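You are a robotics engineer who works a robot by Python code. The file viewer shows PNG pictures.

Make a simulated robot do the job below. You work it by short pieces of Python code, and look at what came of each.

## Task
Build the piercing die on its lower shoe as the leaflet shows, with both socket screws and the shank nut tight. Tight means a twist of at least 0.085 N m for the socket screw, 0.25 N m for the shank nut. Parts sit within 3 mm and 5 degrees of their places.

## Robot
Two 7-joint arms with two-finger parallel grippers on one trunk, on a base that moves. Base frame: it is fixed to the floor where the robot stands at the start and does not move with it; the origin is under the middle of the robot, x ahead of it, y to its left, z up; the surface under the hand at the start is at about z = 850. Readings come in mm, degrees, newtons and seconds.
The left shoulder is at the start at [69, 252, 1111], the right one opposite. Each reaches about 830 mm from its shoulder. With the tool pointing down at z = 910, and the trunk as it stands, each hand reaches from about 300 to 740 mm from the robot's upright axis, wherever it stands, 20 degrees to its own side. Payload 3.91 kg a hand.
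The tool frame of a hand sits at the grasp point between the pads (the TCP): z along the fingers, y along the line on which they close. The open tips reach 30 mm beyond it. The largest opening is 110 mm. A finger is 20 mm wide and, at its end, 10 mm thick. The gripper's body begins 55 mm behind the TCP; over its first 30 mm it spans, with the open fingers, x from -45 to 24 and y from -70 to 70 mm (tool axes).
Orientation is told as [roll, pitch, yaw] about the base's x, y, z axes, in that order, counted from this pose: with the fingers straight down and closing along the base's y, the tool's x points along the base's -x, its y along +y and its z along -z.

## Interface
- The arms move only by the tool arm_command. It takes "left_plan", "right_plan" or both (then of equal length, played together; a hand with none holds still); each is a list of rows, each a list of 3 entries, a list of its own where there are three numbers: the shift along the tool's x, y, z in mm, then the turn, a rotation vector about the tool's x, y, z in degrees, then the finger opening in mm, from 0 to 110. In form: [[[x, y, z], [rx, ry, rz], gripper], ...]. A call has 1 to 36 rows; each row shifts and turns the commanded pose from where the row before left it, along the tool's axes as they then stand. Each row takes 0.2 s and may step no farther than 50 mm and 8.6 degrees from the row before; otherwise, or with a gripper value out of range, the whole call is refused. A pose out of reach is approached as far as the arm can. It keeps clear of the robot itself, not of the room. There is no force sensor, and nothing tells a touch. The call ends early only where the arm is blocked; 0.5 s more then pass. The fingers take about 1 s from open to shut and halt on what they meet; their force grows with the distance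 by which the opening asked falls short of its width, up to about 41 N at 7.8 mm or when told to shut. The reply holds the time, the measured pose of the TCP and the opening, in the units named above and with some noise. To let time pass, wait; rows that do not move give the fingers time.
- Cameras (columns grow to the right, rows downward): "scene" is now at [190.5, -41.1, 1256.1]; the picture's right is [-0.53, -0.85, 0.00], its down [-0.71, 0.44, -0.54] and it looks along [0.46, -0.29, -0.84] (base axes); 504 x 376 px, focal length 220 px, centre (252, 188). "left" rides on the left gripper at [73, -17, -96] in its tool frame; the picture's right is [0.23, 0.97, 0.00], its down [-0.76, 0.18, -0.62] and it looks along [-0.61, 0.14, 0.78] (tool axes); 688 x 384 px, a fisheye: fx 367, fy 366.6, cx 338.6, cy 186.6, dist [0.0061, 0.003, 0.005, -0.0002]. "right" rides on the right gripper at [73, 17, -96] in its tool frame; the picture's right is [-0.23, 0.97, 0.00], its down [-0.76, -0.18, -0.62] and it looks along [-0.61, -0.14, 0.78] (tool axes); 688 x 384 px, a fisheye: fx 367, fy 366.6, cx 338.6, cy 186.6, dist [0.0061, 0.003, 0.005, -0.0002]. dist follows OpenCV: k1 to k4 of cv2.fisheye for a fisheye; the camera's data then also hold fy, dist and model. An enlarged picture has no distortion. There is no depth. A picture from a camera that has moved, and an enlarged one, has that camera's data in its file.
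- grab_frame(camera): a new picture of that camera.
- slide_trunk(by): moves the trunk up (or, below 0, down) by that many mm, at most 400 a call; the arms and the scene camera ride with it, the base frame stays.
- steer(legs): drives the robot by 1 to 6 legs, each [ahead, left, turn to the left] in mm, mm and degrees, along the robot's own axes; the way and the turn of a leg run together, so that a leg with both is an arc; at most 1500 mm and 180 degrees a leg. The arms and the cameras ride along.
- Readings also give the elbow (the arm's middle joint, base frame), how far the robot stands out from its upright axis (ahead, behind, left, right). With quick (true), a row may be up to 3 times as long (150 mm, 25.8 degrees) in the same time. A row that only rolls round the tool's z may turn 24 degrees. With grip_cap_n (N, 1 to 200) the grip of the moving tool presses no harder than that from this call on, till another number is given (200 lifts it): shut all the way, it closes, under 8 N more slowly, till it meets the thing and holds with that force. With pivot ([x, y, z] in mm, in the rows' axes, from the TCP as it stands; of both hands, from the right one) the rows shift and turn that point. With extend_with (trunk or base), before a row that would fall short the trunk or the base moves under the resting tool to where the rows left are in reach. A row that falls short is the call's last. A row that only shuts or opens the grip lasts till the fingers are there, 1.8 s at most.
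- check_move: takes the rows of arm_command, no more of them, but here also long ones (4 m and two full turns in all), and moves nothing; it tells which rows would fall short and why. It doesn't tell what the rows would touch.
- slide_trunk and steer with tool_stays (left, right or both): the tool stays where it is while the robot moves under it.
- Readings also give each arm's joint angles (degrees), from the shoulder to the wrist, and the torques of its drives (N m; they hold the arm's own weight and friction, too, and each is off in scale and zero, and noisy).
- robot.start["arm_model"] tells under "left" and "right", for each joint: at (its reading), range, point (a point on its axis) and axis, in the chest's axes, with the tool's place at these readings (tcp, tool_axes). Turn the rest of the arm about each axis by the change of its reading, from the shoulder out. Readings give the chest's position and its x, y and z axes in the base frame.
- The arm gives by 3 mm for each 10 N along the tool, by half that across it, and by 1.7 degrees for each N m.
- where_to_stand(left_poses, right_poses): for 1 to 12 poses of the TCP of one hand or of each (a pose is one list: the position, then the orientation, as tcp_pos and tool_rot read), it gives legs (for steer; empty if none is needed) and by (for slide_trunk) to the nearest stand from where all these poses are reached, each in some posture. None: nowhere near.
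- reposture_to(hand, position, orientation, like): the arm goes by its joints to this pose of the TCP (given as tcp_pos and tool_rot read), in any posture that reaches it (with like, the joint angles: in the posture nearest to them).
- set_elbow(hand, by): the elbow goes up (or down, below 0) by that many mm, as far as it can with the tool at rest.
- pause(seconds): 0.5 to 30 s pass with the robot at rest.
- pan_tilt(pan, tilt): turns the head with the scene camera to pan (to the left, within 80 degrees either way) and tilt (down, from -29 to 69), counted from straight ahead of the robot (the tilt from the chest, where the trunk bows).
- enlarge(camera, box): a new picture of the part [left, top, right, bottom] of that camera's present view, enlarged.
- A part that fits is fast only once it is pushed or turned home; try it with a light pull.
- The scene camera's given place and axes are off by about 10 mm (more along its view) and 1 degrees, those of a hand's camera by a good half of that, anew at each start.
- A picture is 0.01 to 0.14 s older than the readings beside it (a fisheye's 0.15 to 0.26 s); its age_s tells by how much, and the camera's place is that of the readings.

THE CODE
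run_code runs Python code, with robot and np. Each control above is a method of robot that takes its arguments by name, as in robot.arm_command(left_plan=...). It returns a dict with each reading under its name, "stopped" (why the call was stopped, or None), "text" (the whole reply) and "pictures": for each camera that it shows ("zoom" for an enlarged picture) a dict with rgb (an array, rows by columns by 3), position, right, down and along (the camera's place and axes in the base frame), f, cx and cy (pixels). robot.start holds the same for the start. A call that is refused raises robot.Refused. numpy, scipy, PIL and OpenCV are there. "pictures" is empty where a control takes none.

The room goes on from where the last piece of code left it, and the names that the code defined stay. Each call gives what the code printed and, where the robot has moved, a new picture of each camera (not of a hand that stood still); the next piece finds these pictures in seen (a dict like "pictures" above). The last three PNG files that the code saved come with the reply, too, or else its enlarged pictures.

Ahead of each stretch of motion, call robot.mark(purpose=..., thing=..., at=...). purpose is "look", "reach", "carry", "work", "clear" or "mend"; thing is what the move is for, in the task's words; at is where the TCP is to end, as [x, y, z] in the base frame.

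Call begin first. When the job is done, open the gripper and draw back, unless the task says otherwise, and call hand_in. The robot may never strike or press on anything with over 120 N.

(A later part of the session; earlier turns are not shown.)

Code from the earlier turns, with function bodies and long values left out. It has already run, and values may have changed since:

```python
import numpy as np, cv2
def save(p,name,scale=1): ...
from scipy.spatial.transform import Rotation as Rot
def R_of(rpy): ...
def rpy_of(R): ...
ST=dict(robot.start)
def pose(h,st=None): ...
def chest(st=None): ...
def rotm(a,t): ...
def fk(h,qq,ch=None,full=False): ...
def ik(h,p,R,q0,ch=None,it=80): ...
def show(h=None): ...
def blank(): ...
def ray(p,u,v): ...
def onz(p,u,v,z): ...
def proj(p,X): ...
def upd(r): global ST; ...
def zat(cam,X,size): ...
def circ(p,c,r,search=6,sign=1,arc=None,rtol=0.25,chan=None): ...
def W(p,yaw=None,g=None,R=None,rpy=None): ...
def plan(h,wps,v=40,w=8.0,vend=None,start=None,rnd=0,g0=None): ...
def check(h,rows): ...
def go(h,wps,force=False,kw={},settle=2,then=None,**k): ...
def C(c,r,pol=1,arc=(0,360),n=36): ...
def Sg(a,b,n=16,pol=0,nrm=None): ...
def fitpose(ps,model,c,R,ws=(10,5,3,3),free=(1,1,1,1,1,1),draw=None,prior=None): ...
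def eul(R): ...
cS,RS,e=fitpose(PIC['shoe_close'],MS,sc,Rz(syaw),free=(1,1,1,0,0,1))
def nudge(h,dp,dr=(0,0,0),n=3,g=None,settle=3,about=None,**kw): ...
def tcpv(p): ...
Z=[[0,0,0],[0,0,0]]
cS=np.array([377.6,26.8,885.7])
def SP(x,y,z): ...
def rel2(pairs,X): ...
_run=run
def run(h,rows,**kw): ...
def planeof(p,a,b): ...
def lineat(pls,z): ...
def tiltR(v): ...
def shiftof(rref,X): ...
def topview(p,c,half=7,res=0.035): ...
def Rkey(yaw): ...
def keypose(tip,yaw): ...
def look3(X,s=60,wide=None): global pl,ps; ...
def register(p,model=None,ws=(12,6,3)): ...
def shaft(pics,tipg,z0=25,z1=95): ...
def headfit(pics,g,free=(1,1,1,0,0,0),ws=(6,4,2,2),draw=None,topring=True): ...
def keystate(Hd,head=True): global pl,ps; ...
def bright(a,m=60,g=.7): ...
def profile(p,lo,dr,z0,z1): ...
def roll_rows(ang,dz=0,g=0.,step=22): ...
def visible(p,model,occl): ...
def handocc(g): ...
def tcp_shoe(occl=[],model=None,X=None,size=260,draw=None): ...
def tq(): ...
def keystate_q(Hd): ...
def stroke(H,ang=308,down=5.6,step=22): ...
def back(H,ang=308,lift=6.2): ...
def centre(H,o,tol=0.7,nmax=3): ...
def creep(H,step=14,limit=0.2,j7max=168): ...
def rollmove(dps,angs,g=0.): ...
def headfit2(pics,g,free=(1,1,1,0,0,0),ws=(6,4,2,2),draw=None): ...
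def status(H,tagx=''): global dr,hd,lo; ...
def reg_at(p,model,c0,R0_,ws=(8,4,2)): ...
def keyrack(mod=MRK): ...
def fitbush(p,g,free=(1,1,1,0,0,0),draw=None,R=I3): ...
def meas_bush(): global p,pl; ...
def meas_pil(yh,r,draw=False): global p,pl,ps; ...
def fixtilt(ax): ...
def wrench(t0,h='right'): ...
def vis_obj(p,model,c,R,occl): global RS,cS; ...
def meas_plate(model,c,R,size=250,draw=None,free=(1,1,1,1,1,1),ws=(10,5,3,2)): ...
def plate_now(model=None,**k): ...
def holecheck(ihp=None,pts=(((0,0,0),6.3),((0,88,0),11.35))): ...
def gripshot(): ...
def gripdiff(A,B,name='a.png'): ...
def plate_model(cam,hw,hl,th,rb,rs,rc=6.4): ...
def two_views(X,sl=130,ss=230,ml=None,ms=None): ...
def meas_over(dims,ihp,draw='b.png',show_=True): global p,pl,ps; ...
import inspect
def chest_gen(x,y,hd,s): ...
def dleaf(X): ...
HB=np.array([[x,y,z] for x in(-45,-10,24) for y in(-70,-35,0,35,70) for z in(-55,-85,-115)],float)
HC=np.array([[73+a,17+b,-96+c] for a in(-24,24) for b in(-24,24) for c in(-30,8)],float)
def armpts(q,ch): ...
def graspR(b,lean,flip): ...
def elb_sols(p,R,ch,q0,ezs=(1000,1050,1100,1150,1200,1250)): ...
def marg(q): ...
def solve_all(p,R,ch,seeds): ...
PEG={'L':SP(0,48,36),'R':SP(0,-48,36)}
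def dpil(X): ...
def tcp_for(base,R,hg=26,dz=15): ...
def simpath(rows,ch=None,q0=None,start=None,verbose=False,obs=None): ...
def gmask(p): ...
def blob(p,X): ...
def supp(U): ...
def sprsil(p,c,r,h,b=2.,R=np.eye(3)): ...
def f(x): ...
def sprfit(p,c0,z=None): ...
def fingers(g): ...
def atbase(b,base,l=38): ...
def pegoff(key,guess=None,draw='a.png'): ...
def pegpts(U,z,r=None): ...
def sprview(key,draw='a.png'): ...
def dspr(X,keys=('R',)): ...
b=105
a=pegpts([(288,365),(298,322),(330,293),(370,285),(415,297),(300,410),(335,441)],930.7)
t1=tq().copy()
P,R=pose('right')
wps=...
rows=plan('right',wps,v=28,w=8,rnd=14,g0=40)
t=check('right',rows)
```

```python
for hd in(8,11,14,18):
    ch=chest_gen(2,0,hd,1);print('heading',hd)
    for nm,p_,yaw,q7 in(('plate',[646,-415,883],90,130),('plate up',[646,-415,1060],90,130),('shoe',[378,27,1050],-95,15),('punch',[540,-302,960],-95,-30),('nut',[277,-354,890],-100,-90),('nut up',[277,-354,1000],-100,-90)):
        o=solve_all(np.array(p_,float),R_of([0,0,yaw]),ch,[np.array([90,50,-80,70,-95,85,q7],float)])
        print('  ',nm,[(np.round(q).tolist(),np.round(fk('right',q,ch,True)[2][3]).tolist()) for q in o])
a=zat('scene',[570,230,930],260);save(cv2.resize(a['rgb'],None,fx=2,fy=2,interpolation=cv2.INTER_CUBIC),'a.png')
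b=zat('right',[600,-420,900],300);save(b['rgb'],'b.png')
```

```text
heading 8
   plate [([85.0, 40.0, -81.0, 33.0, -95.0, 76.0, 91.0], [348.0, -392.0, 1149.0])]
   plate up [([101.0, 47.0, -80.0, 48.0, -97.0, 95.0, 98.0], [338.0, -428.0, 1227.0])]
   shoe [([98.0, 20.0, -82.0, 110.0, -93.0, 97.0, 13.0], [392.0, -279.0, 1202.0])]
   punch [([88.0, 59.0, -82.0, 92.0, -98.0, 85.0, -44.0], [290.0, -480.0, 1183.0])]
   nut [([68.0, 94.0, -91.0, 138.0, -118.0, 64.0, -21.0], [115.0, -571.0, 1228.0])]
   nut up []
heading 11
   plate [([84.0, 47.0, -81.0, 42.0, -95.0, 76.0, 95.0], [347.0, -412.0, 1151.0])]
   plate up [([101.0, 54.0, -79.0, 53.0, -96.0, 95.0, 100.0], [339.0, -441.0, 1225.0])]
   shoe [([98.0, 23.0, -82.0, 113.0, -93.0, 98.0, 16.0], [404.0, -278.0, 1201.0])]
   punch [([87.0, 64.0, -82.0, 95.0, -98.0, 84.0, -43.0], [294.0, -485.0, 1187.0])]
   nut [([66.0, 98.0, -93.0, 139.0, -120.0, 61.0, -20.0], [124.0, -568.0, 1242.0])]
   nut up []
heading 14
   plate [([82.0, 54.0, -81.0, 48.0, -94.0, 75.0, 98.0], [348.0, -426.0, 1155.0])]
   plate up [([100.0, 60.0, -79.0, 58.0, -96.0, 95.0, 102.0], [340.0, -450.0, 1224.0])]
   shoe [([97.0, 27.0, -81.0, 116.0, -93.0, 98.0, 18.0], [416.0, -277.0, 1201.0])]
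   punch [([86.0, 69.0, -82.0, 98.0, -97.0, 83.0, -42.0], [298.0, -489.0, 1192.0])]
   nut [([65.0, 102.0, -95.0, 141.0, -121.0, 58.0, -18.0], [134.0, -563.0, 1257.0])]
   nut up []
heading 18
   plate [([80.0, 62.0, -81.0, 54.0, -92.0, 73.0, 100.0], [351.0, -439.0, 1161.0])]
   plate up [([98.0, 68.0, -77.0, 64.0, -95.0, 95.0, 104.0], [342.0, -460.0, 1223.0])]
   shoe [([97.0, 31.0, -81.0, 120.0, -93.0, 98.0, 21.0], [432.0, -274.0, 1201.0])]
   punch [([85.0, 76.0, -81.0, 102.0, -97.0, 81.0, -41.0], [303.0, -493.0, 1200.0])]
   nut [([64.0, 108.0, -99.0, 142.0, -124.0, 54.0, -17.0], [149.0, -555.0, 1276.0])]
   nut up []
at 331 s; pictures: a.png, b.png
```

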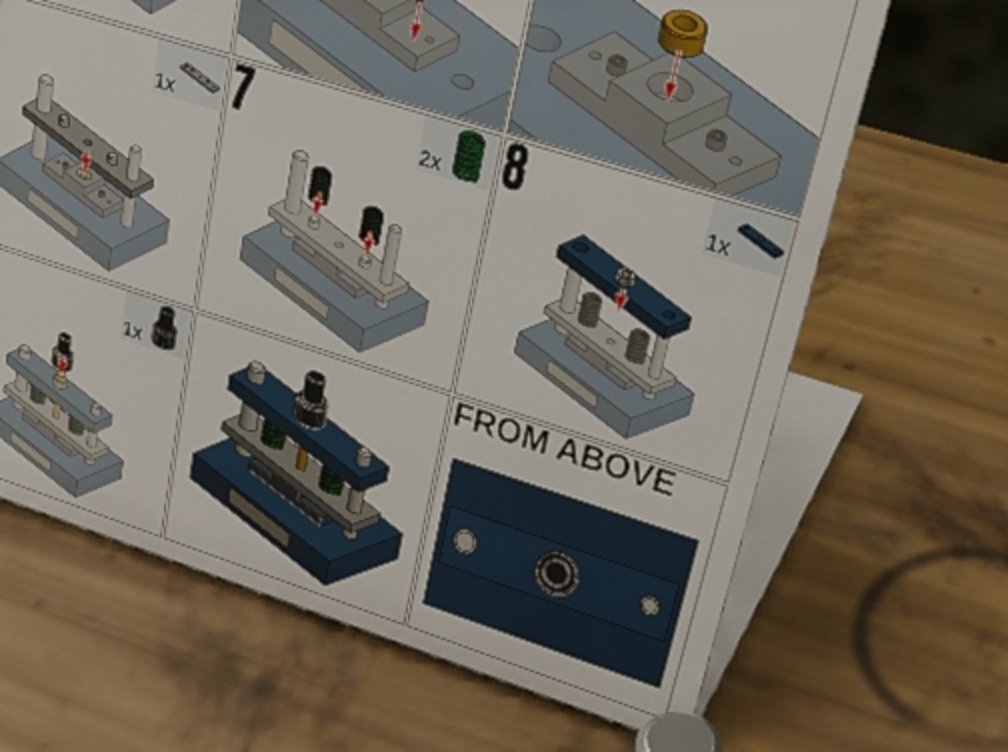

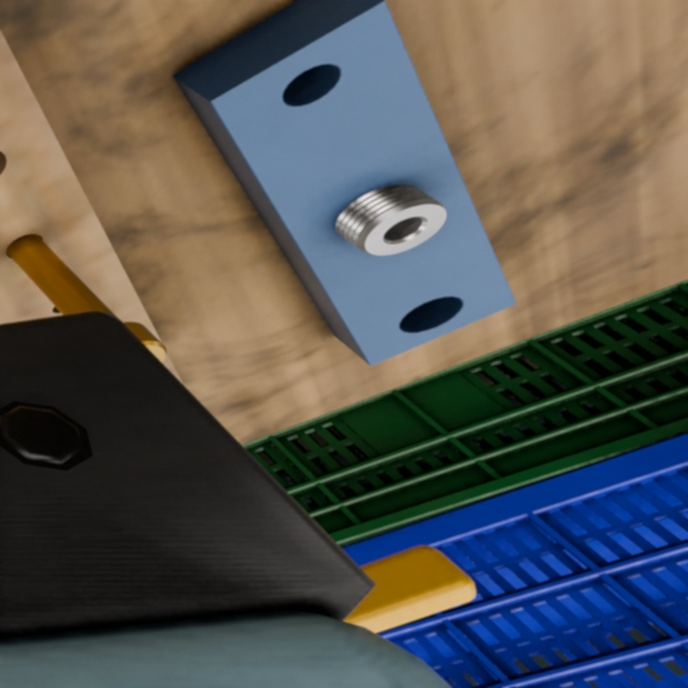

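```python
robot.mark(purpose="reach",thing="upper plate",at=[646,-415,884])
r=robot.steer(legs=[[0,0,-32.4]]);upd(r);show('right');print(ST['right_elbow'],ST['left_tcp_pos'])
sP=zat('scene',[600,-420,910],330);rP=zat('right',[600,-420,910],330)
```

```text
right [399.2, -250.1, 1062.5] [0.2, 0.1, -157.1] g 72.2 q [107.2, 73.9, -89.9, 130.5, -87.3, 92.1, 45.3] tq [10.97, -1.3, 6.47, -0.23, 0.07, 0.05, 0.04]
t 333.3 base [0.7, -4.5, 11.3] chest [6.9, 0.3, 1237.2] [ 0.95  0.19 -0.24] stopped None
[254.1, -524.1, 1241.1] [302.1, 386.5, 1099.8]
at 333 s; pictures: scene, right, left, 972_zoom.png, 974_zoom.png
```

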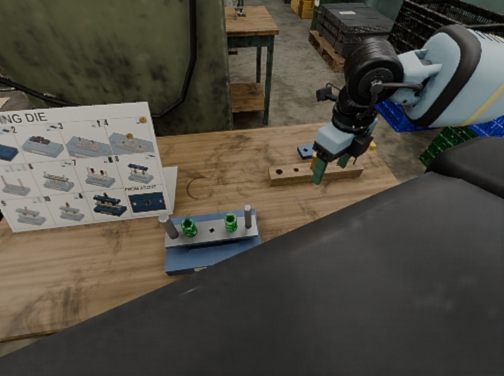

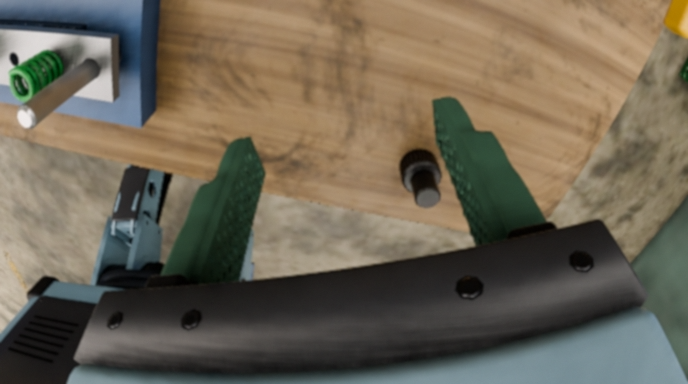

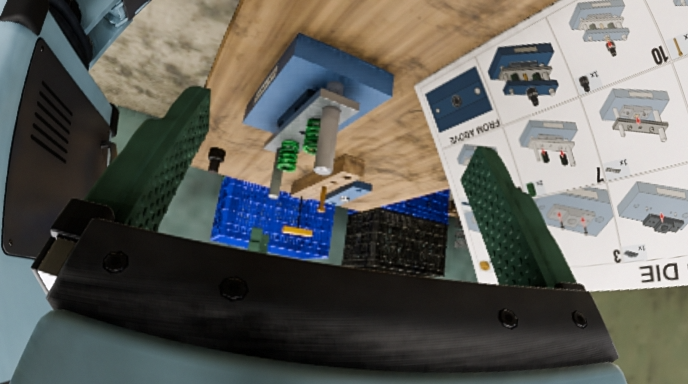

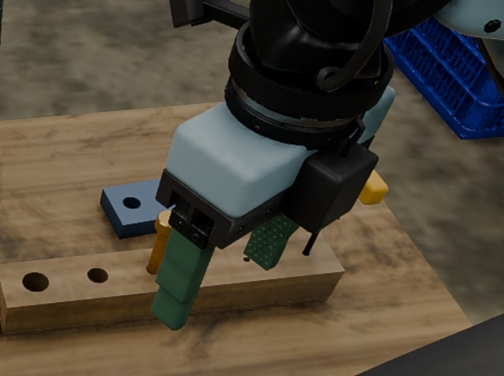

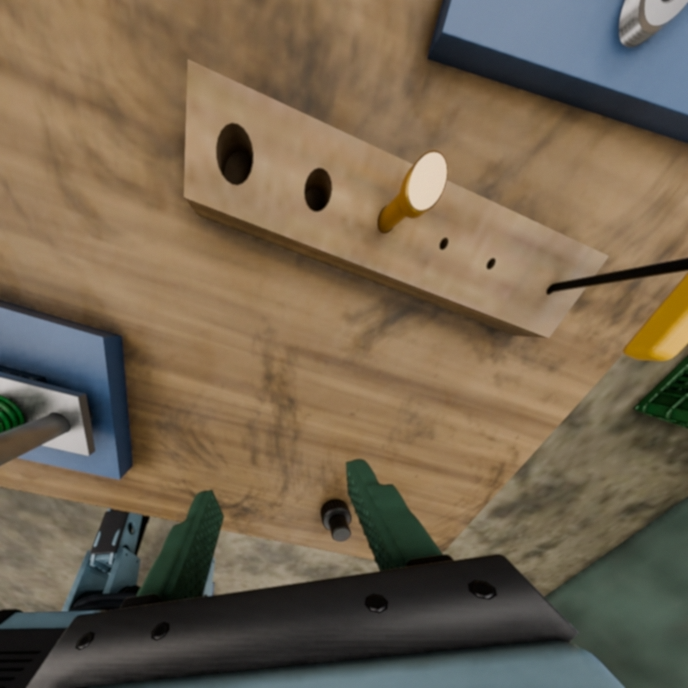

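```python
N1=zat('right',[277,-354,880],110);N1l=zat('left',[277,-354,880],110)
K1=zat('left',[529,-442,960],240)
save(N1['rgb'],'a.png');save(K1['rgb'],'b.png');save(N1l['rgb'],'c.png')
a=K1['rgb'].astype(float);m=(a[...,0]>120)&(a[...,0]>1.15*a[...,1])&(a[...,2]<0.55*a[...,1])
n,lab,st,ce=cv2.connectedComponentsWithStats(m.astype(np.uint8));u=proj(K1,np.array([529,-442,985.]));k=min([i for i in range(1,n) if st[i,4]>500],key=lambda i:np.linalg.norm(ce[i]-u));ys,xs=np.nonzero(lab==k)
X=[]
for x_,y_ in zip(xs[::7],ys[::7]):
    o,d=ray(K1,x_,y_);X.append(o+d*(-442-o[1])/d[1])
X=np.array(X);print(X.min(0),X.max(0))
```

```text
[ 491.9  -442.    973.08] [ 576.2  -442.    991.99]
at 333 s; pictures: a.png, b.png, c.png
```

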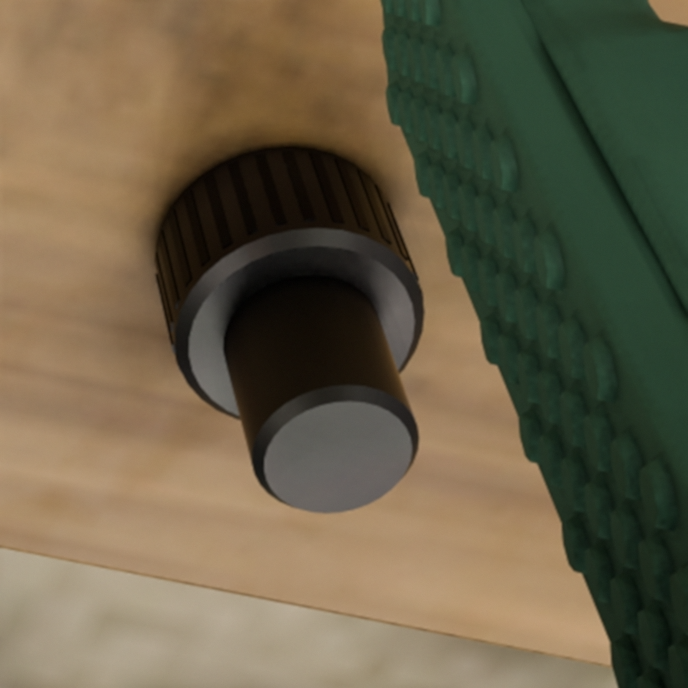

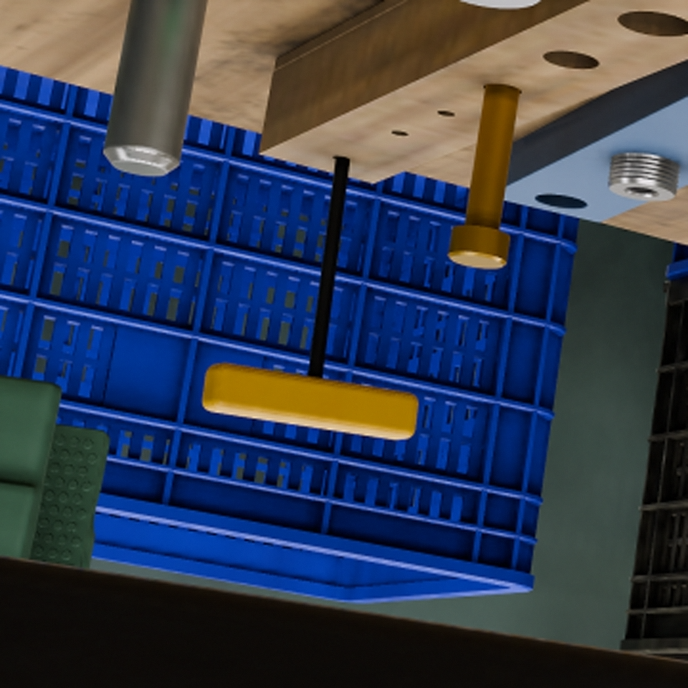

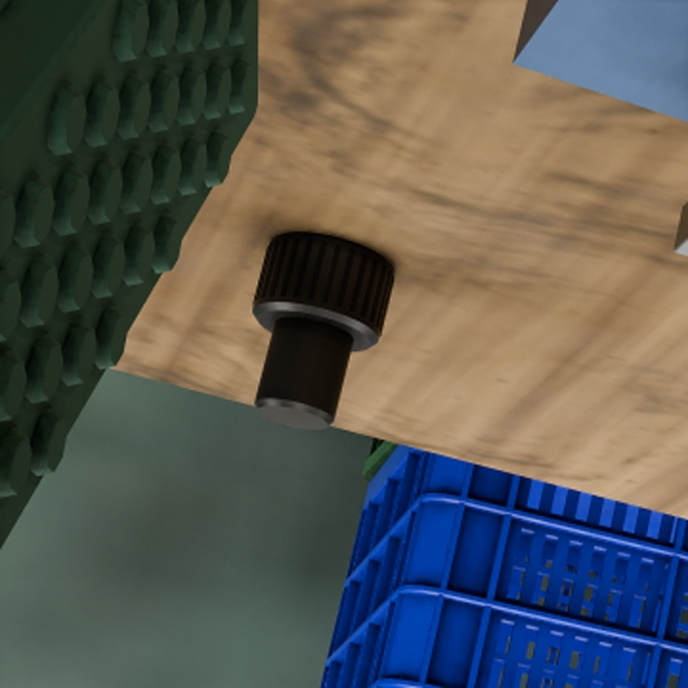

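```python
def dbox(X,lo,hi): return np.linalg.norm(np.maximum(np.maximum(np.array(lo)-X,X-np.array(hi)),0),axis=1)
def drack(X): return np.min([dbox(X,[487,-452,972],[577,-432,995]),dbox(X,[525,-446,890],[535,-438,975]),dbox(X,[529,-313,890],[551,-292,951]),dbox(X,[500,-480,850],[590,-140,891])],0)
HB2=np.r_[np.array([[x,y,z] for x in np.linspace(-24,24,5) for y in np.linspace(-70,70,15) for z in np.linspace(-55,-120,8)],float),np.array([[x,y,z] for x in(-45,-35) for y in np.linspace(-35,35,5) for z in np.linspace(-55,-120,5)],float),HC]
def simrack(rows,start=None,q0=None,extra=None):
    P,R=start or pose('right');q=np.array(ST['right_joint angles'] if q0 is None else q0,float);o=[]
    for r in rows:
        P=P+R@np.array(r[0]);R=R@Rot.from_rotvec(np.radians(r[1])).as_matrix();q,ok=ik('right',P,R,q);X,rr=armpts(q,chest());n=len(X)-len(HB)-len(HC)
        o.append([(drack(X[:n])-rr[:n]).min(),drack(P+HB2@R.T).min(),drack(P+fingers(r[2])@R.T).min()]+([] if extra is None else [drack(P+extra@R.T).min(),dpil(P+extra@R.T).min()]))
    print('arm/body/fingers/(load rack, load pillars)',np.round(np.min(o,0)),np.argmin(o,0));return q,(P,R)
LN=13;RU=graspR(-90,LN,1);GU=np.array([646,-414,862.])-RU[:,2]*23.2;preU=GU-RU[:,2]*52;print(GU,preU)
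wps=[W([560,-315,1048],R=graspR(-42,6,1),g=76),W([648,-382,1000],R=RU,g=76),W(preU,R=RU,g=76)]
rows=plan('right',wps,v=32,w=8,rnd=25);simpath(rows);q_,st_=simrack(rows);print(check('right',rows))
simrack(plan('right',[W(GU,R=RU,g=70)],v=10,start=st_,g0=76),st_,q_);blank()
```

```text
[ 646.   -408.78  884.61] [ 646.   -397.08  935.27]
rows 18 ok True leaf 362 pil 145 table 53 margin 15 q [  95.   49.  -95.   57. -101.   81.  111.]
arm/body/fingers/(load rack, load pillars) [75. 24. 15.] [17 17 17]
every row is in reach
arm/body/fingers/(load rack, load pillars) [44. 18.  4.] [6 4 3]
at 333 s; pictures: scene, z.png
```

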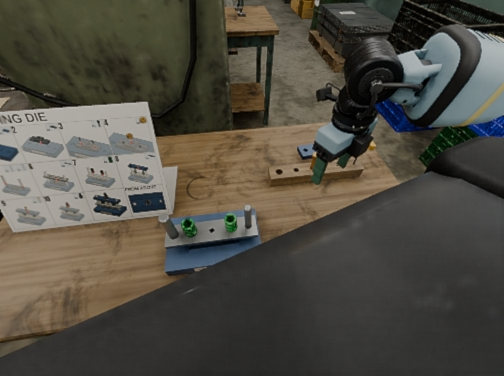

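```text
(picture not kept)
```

```python
go('right',wps,v=32,w=8,rnd=25,settle=3);show('right');print(ST['right_elbow'])
U1=zat('right',[646,-430,869.5],230);U1l=zat('left',[620,-415,910],260);U1s=zat('scene',[620,-415,910],280)
```

```text
right [644.9, -397.4, 934.1] [0.4, 13.2, 90.0] g 75.4 q [94.8, 49.3, -95.3, 56.9, -100.8, 81.2, 111.5] tq [18.61, 1.24, 5.76, -0.26, -0.11, 0.03, 0.01]
t 337.6 base [0.7, -4.5, 11.2] chest [6.2, 1.4, 1237.0] [ 0.95  0.19 -0.24] stopped None
[352.3, -424.4, 1189.9]
at 338 s; pictures: scene, right, 985_zoom.png, 987_zoom.png, 989_zoom.png
```

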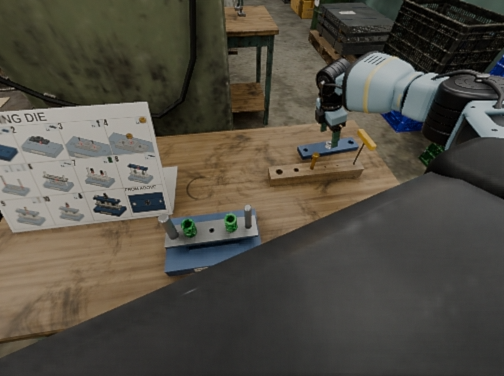

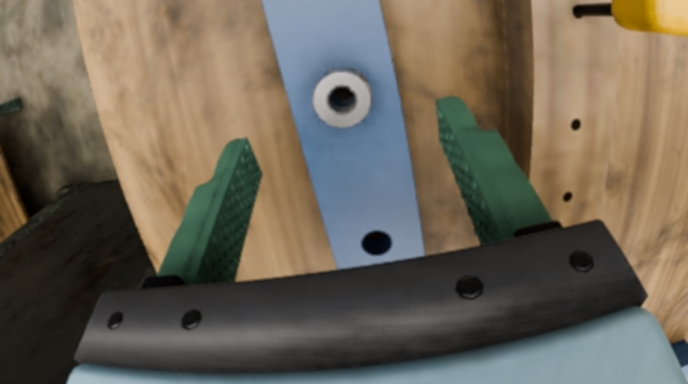

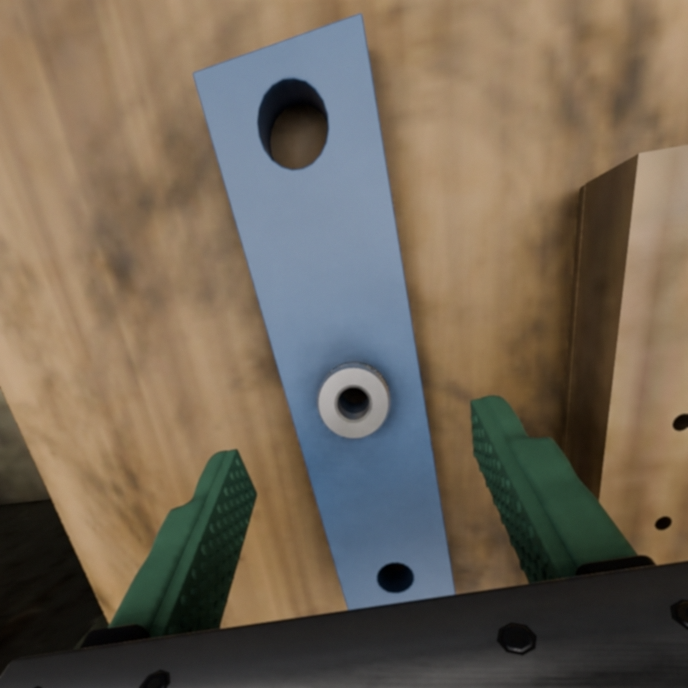

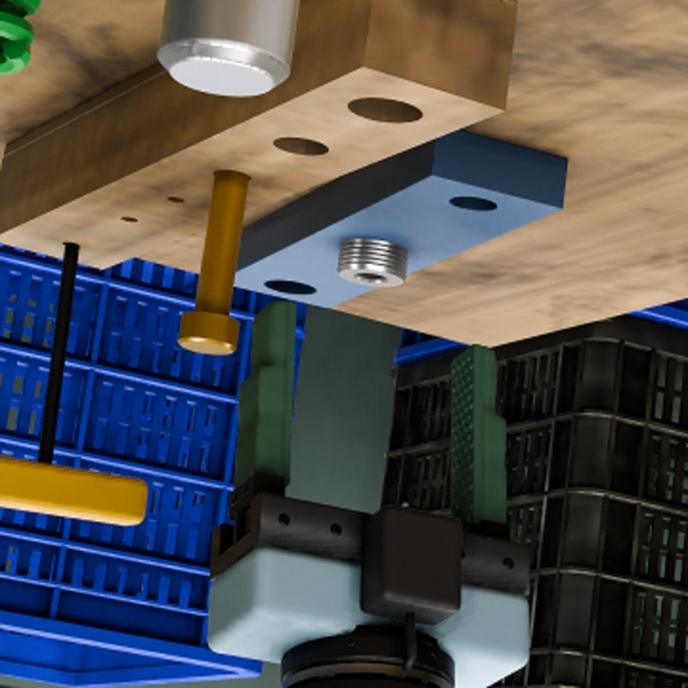

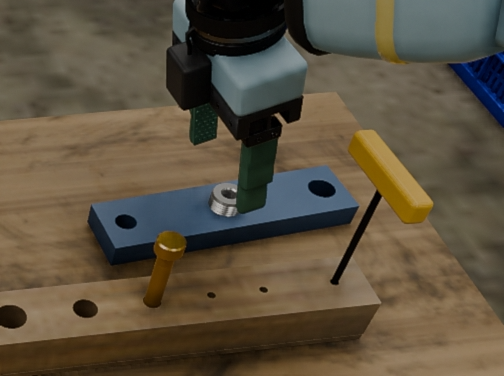

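```python
pb=zat('right',[646,-503,869.5],70);psm=zat('right',[646,-327,869.5],50);pc=zat('right',[646,-415,878],70)
for z in(868.5,869.5,870.5,871.5):
    kb=circ(pb,[646,-503,z],11.4,search=5,sign=1);ks=circ(psm,[646,-327,z],8.9,search=5,sign=1)
    print(z,np.round(kb['c'],2),round(kb['r'],2),round(kb['rms'],2),np.round(ks['c'],2),round(ks['r'],2),round(ks['rms'],2),round(np.linalg.norm(kb['c']-ks['c']),2))
save(pb['rgb'],'a.png');save(pc['rgb'],'b.png');save(zat('left',[646,-415,875],60)['rgb'],'c.png')
```

```text
868.5 [ 646.85 -502.05  868.5 ] 11.47 0.05 [ 645.29 -325.97  868.5 ] 9.01 0.07 176.09
869.5 [ 646.77 -501.74  869.5 ] 11.4 0.05 [ 645.21 -326.65  869.5 ] 8.96 0.07 175.09
870.5 [ 646.69 -501.43  870.5 ] 11.34 0.05 [ 645.14 -327.33  870.5 ] 8.91 0.06 174.11
871.5 [ 646.6  -501.11  871.5 ] 11.27 0.05 [ 645.07 -328.01  871.5 ] 8.86 0.07 173.11
at 338 s; pictures: a.png, b.png, c.png
```

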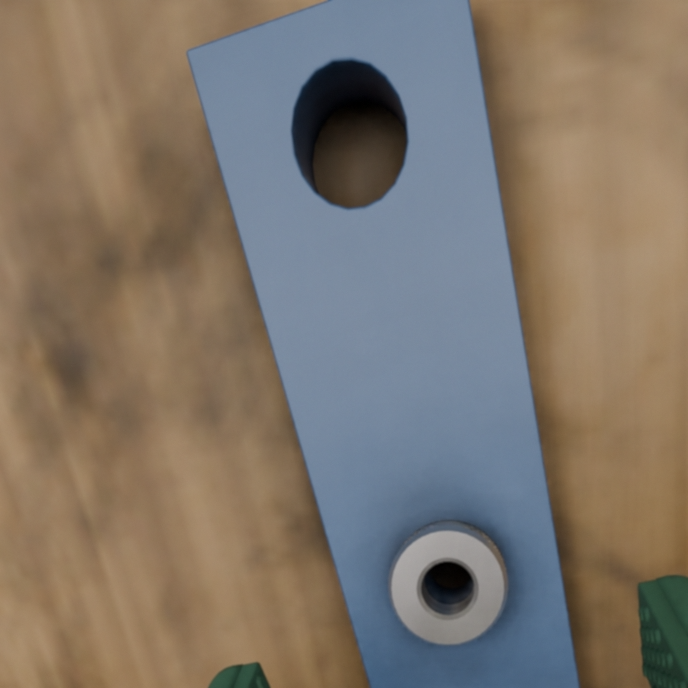

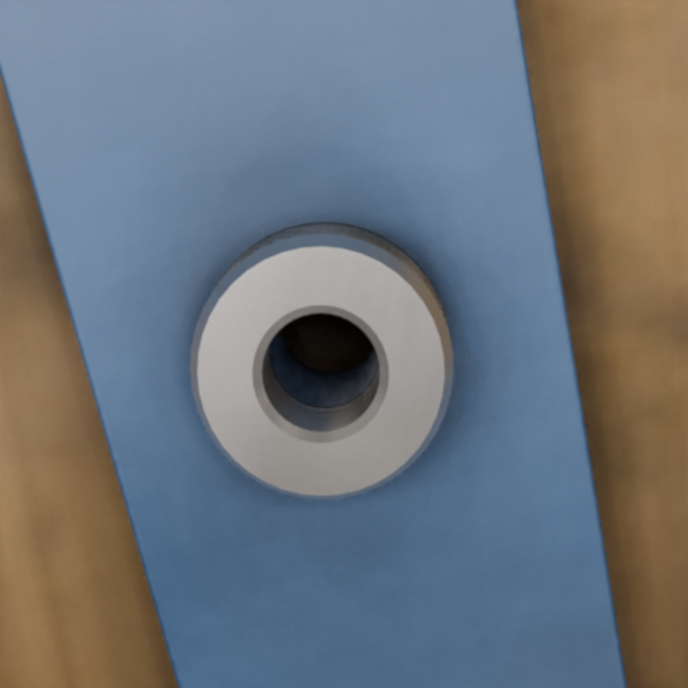

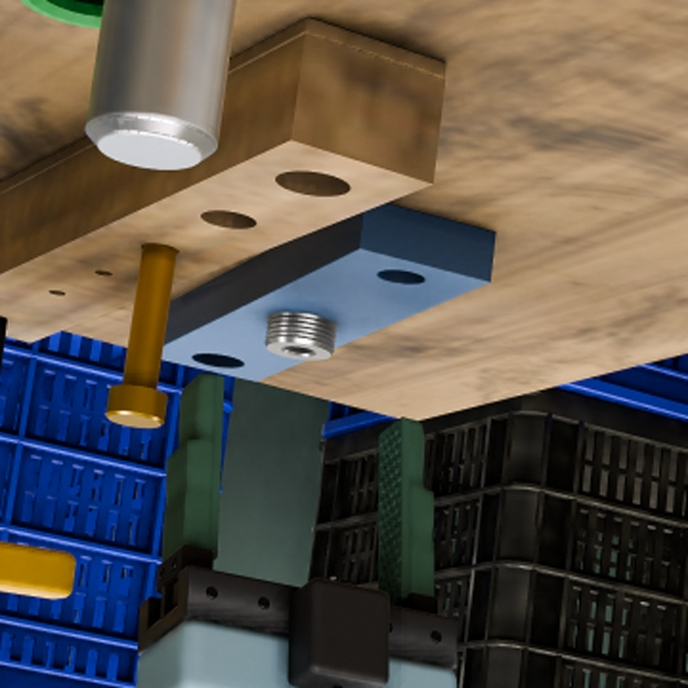

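```python
z=868.6;kb=circ(pb,[646.8,-502,z],11.4,search=1,sign=1);ks=circ(psm,[645.3,-326,z],8.9,search=1,sign=1)
cU=(kb['c']+ks['c'])/2;ay=(kb['c']-ks['c'])/np.linalg.norm(kb['c']-ks['c']);RUp=np.c_[np.cross(ay,[0,0,1.]),ay,[0,0,1.]];print(cU,np.degrees(np.arctan2(ay[1],ay[0])))
loc=lambda X:RUp.T@(X-cU)
print('corners',np.round(loc(onz(U1,194,73,z)),1),np.round(loc(onz(U1,362,14,z)),1),np.round(loc(onz(pb,187,51,z)),1))
for s in(1,-1):
    c,_,e=fitpose(U1,[Sg([s*27,-80,0],[s*27,100,0],40)],cU,RUp,ws=(6,3,2),free=(1,0,0,0,0,1));print('side',s,loc(c)[0]+s*27,e)
for h in(12,13,14,15,16):
    k=circ(pc,cU+[0,0,h],12.5,search=2,sign=-1,rtol=0.06);k2=circ(pc,k['c'],6.8,search=0.5,sign=1,rtol=0.06);print('boss',h,np.round(loc(k['c']),2),round(k['r'],2),round(k2['r'],2))
for h in(16,18,20):
    X=np.array([loc(onz(pb,u,v,z-h)) for u,v in[(313,165),(320,130),(340,106),(365,100),(390,108)]]);print('bottom rim',h,np.round(np.hypot(X[:,0],X[:,1]-88),2))
zl=zat('left',[646,-330,865],60);save(zl['rgb'],'a.png')
print(tcpv(pb)[0],tcpv(psm)[0],rpy_of(tcpv(pb)[1]))
```

```text
[ 646.06 -414.03  868.6 ] -89.4916699187075
corners [-26.3 107.7   0. ] [ 26.9 107.6   0. ] [-26.6 107.8   0. ]
side 1 26.892799650264486 0.08127863069009983
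side -1 -26.9299257823618 0.08660651594939614
boss 12 [-0.03  0.02 12.  ] 13.02 6.95
boss 13 [ 0.05  0.22 13.  ] 12.94 7.14
boss 14 [ 0.14  0.41 14.  ] 12.86 7.1
boss 15 [ 0.23  0.61 15.  ] 12.78 6.69
boss 16 [ 0.31  0.8  16.  ] 12.7 6.66
bottom rim 16 [10.67 10.45 10.54 10.64 11.22]
bottom rim 18 [11.06 11.09 11.24 11.25 11.62]
bottom rim 20 [11.48 11.72 11.94 11.86 12.04]
[ 646.7  -396.85  934.74] [ 646.7  -396.85  934.74] [ 0.36 13.01 90.01]
at 338 s; pictures: a.png
```

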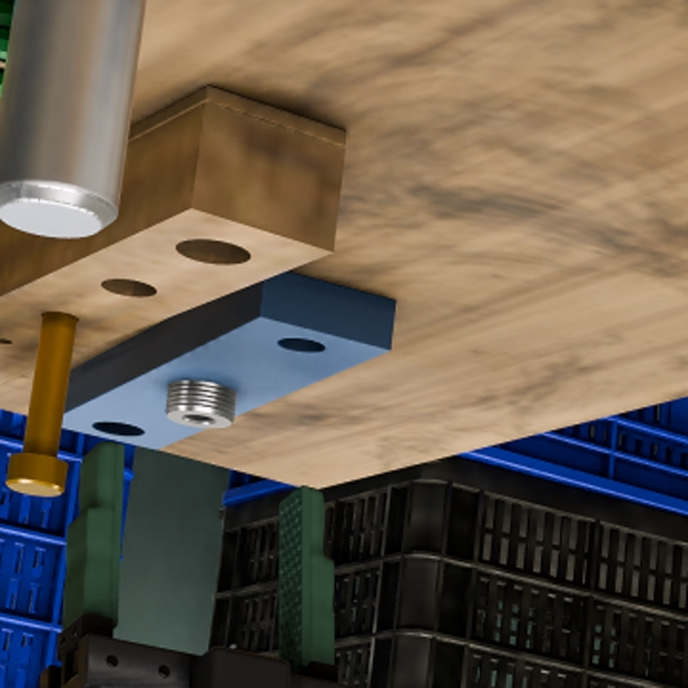

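```python
DUP=(26.9,107.7,18.5,11.47,9.0)
RU=graspR(-89.5,13,1);GU=cU-ay*1.2+[0,0,-7.3]-RU[:,2]*23.8;print(GU)
P,R=pose('right');Pv,Rv=tcpv(pb)
robot.mark(purpose="reach",thing="upper plate",at=[float(v) for v in np.round(GU)])
go('right',[W(P+GU-Pv,R=RU@Rv.T@R,g=68)],v=14,settle=3);show('right')
def upl_right(c0,R0,free=(1,1,1,0,0,1),draw=None):
    p=zat('right',c0+R0@[0,45,0],110);p2=zat('right',c0+R0@[0,0,8],70)
    m=[C([0,88,0],11.47,0,n=40),Sg([-26.9,107.7,0],[26.9,107.7,0],16),Sg([-26.9,104,0],[-26.9,25,0],24),Sg([26.9,104,0],[26.9,25,0],24),C([0,0,12],13.0,0,n=40)]
    m2=[C([0,0,12],13.0,0,n=40),Sg([-26.9,-25,0],[-26.9,-50,0],10),Sg([26.9,-25,0],[26.9,-50,0],10)]
    c,Rr,e=fitpose([p,p2],[m,m2],c0,R0,ws=(14,7,3,2),free=free,draw=draw);Pv,Rv=tcpv(p);return c,Rr,e,(Rv.T@(c-Pv),Rv.T@Rr),Pv,Rv
c,Rr,e,ih,Pv,Rv=upl_right(cU,RUp,draw='a.png');print(c,e,ih[0],'tcp',Pv,rpy_of(Rv),'plate yaw',eul(RUp.T@Rr))
save(zat('left',[620,-420,920],200)['rgb'],'b.png')
```

```text
[ 646.   -407.48  884.49]
right [644.1, -408.6, 884.6] [-0.1, 12.9, 90.6] g 68.1 q [89.4, 47.2, -95.1, 51.1, -100.8, 75.1, 108.6] tq [19.54, 3.23, 5.12, -0.15, -0.14, 0.09, 0.02]
t 339.5 base [0.7, -4.5, 11.2] chest [6.3, 1.4, 1237.0] [ 0.95  0.19 -0.24] stopped None
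[ 645.59 -414.42  869.38] 0.566039986679117 [ 3.13  0.77 17.23] tcp [ 646.28 -407.55  885.51] [-0.08 12.74 90.53] plate yaw [ 0.    0.   -0.05]
at 340 s; pictures: scene, right, a.png, b.png
```

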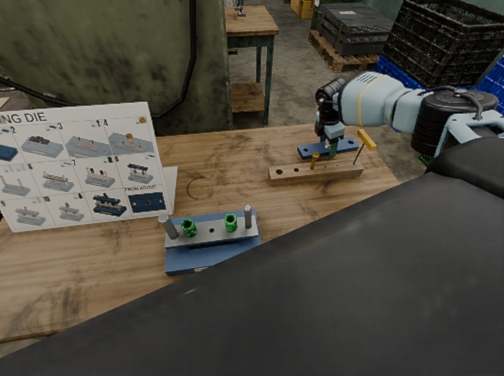

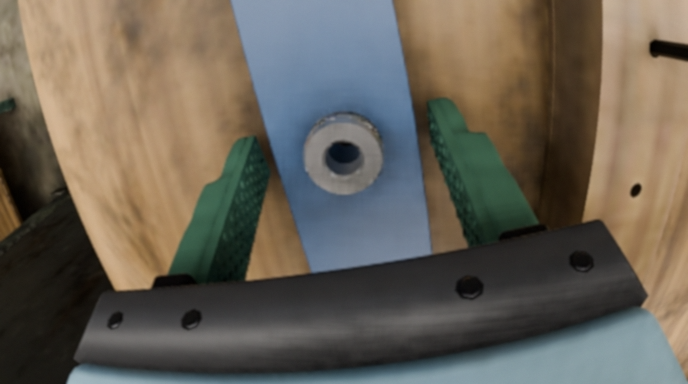

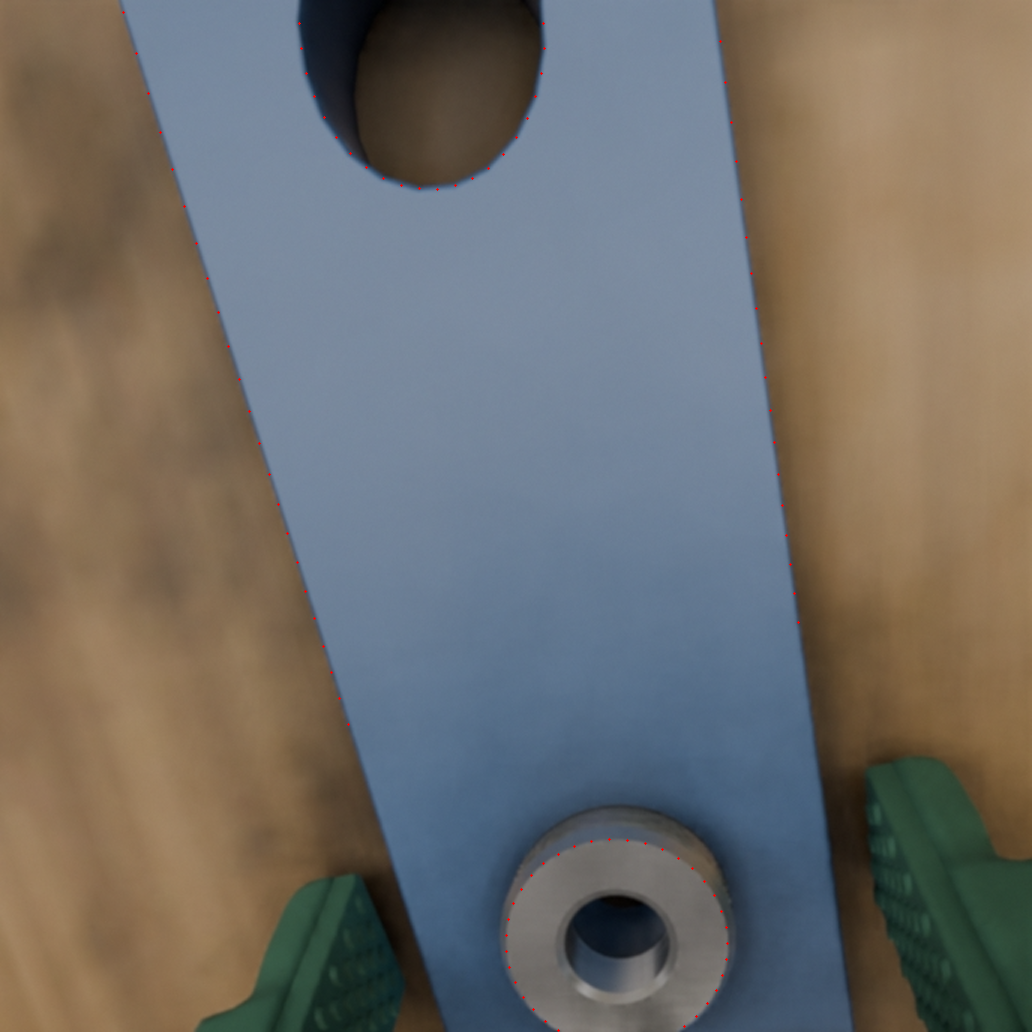

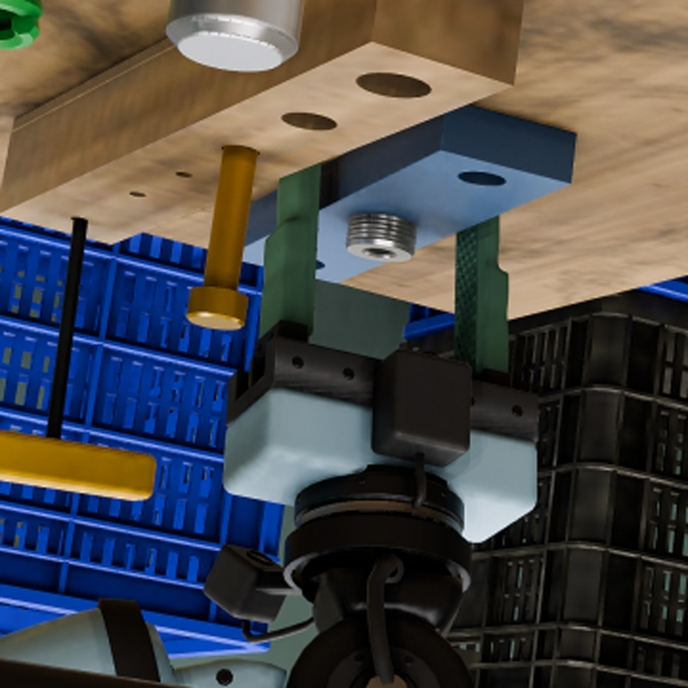

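```python
run('right',[[[0,0.5,0.5],[0,0,0],60.],Z+[0.],Z+[0.],Z+[0.]],grip_cap_n=200);show('right');t0=tq().copy()
c,Rr,e,ih0,Pv,Rv=upl_right(c,Rr);print(c,e,ih0[0]);G0=gripshot()
robot.mark(purpose="carry",thing="upper plate",at=[377,20,1000])
nudge('right',[2,3,28],n=4,settle=2);show('right');print(np.round(wrench(t0),2))
P,R=pose('right');c,Rr,e,ih1,Pv,Rv=upl_right(P+R@ih0[0],R@ih0[1],free=(1,1,1,1,1,1));print(c,e,ih1[0],'in-hand turn',eul(ih0[1].T@ih1[1]),'tilt',Rr[:,2])
G1=gripshot();print(gripdiff(G0,G1))
```

```text
right [644.1, -408.1, 883.9] [-0.1, 13.0, 90.6] g 53.9 q [89.3, 47.2, -95.2, 51.3, -100.9, 75.0, 108.7] tq [19.55, 3.8, 5.35, 0.43, -0.26, -0.52, 0.24]
t 340.9 base [0.7, -4.5, 11.2] chest [6.2, 1.4, 1237.0] [ 0.95  0.19 -0.24] stopped None
[ 644.65 -415.24  868.83] 0.47801746331391093 [ 3.7  -0.19 16.46]
right [645.7, -403.6, 912.0] [-0.1, 12.8, 90.6] g 53.9 q [92.1, 48.7, -94.6, 54.7, -101.2, 78.2, 109.9] tq [28.79, 3.99, 8.86, -0.62, -0.96, 0.4, 0.01]
t 342.9 base [0.7, -4.5, 11.2] chest [8.2, 0.1, 1236.7] [ 0.95  0.19 -0.24] stopped None
[ -2.08   0.54 -17.99   0.1   -1.05   0.01]
[ 647.75 -411.5   897.22] 0.30111139111620006 [ 3.72 -0.1  16.39] in-hand turn [-0.05 -0.35  0.11] tilt [ 0.01 -0.01  1.  ]
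None
at 343 s; pictures: scene, right, a.png
```

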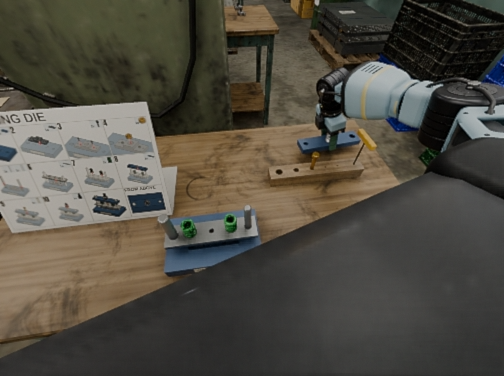

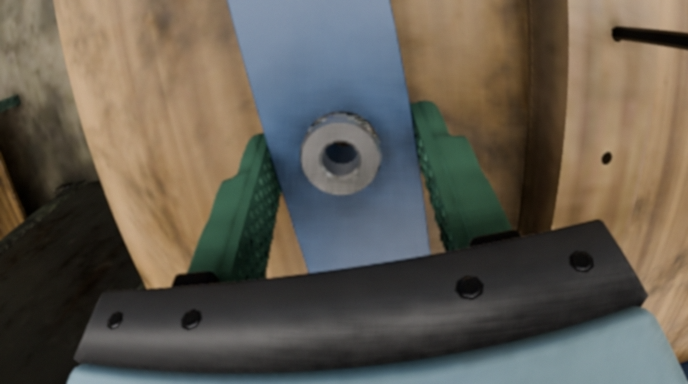

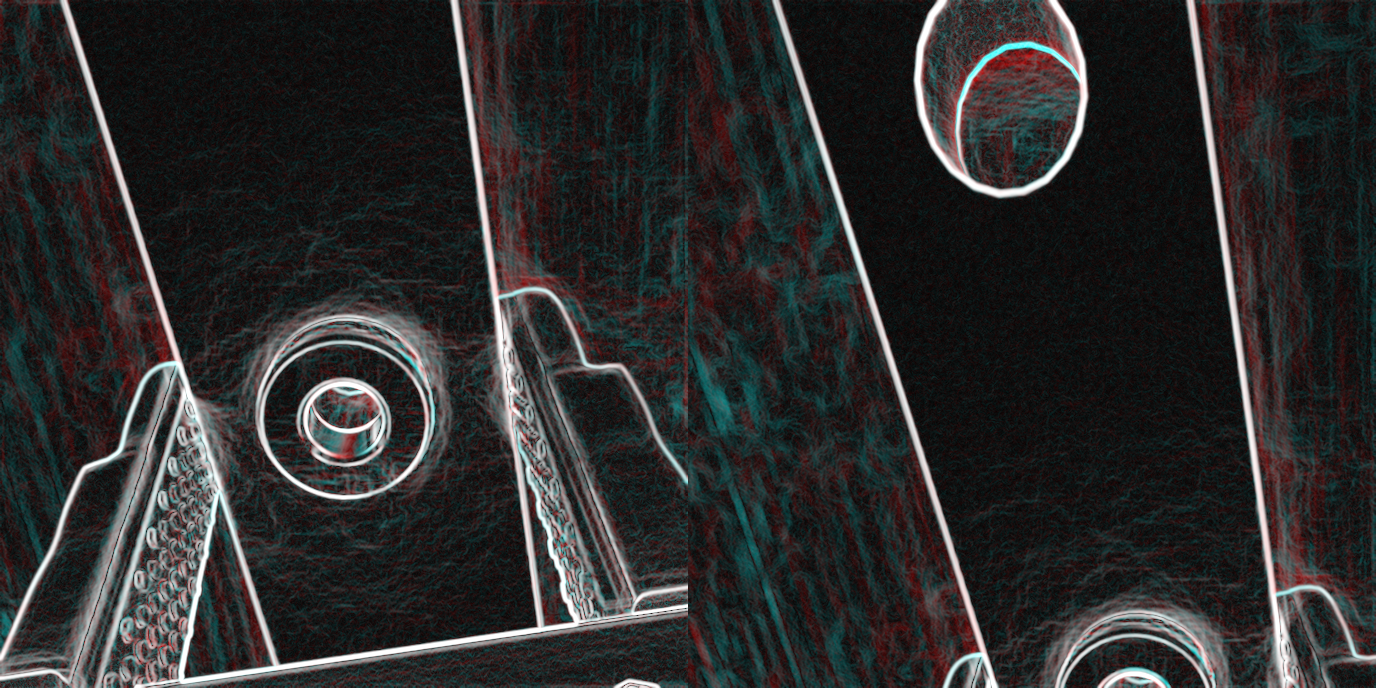

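```python
IHU=((ih0[0]+ih1[0])/2,ih0[1])
def atplate(c,th): R=rotm([0,0,1],np.radians(th))@IHU[1].T;return W(np.array(c,float)-R@IHU[0],R=R,g=0)
PLX=np.array([[x,y,z] for x in(-27,0,27) for y in np.linspace(-108,108,13) for z in(0,-18.5)])@IHU[1].T+IHU[0]
wps=[atplate([649,-378,972],-179.5),atplate([610,-290,1022],-153),atplate([510,-150,1042],-85),atplate([412,-8,1044],-22),atplate(SP(0,0,152),-4.86)]
rows=plan('right',wps,v=21,w=6.3,rnd=25);simpath(rows);simrack(rows,extra=PLX);print(len(rows),check('right',rows));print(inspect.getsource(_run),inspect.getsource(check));blank()
```

```text
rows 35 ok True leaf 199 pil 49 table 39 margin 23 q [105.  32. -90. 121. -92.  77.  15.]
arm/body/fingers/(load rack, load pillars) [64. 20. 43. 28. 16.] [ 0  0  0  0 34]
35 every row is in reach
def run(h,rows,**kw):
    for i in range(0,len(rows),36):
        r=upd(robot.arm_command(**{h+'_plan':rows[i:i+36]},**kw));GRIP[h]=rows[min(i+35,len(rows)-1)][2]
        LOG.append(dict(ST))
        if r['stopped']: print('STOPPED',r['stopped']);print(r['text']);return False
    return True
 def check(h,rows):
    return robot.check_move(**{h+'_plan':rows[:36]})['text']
at 343 s; pictures: scene, z.png
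```

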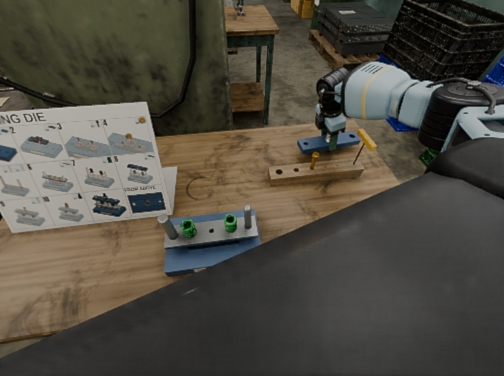

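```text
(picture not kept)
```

```python
go('right',wps,v=21,w=6.3,rnd=25,settle=1);run('right',[Z+[0.]]*2);show('right');print(np.round(wrench(t0),1))
G2=gripshot();gripdiff(G1,G2,'a.png')
P,R=pose('right');cP=P+R@IHU[0];print(RS.T@(cP-cS))
save(zat('left',cP+[0,20,-30],230)['rgb'],'b.png');save(cv2.resize(zat('scene',cP+[0,0,-30],260)['rgb'],None,fx=2,fy=2,interpolation=cv2.INTER_CUBIC),'c.png')
```

```text
right [378.9, 20.0, 1050.1] [-0.1, 12.7, -95.4] g 53.9 q [105.1, 31.7, -90.3, 120.7, -92.7, 77.5, 16.0] tq [22.69, 0.08, 12.97, 0.18, -0.18, -1.14, 0.0]
t 351.2 base [0.7, -4.5, 11.2] chest [10.1, 1.1, 1236.3] [ 0.95  0.19 -0.25] stopped None
[ -0.   -8.3 -21.9   1.8  -0.3  -0.3]
[  1.76   0.57 149.19]
at 351 s; pictures: scene, right, a.png, b.png, c.png
```

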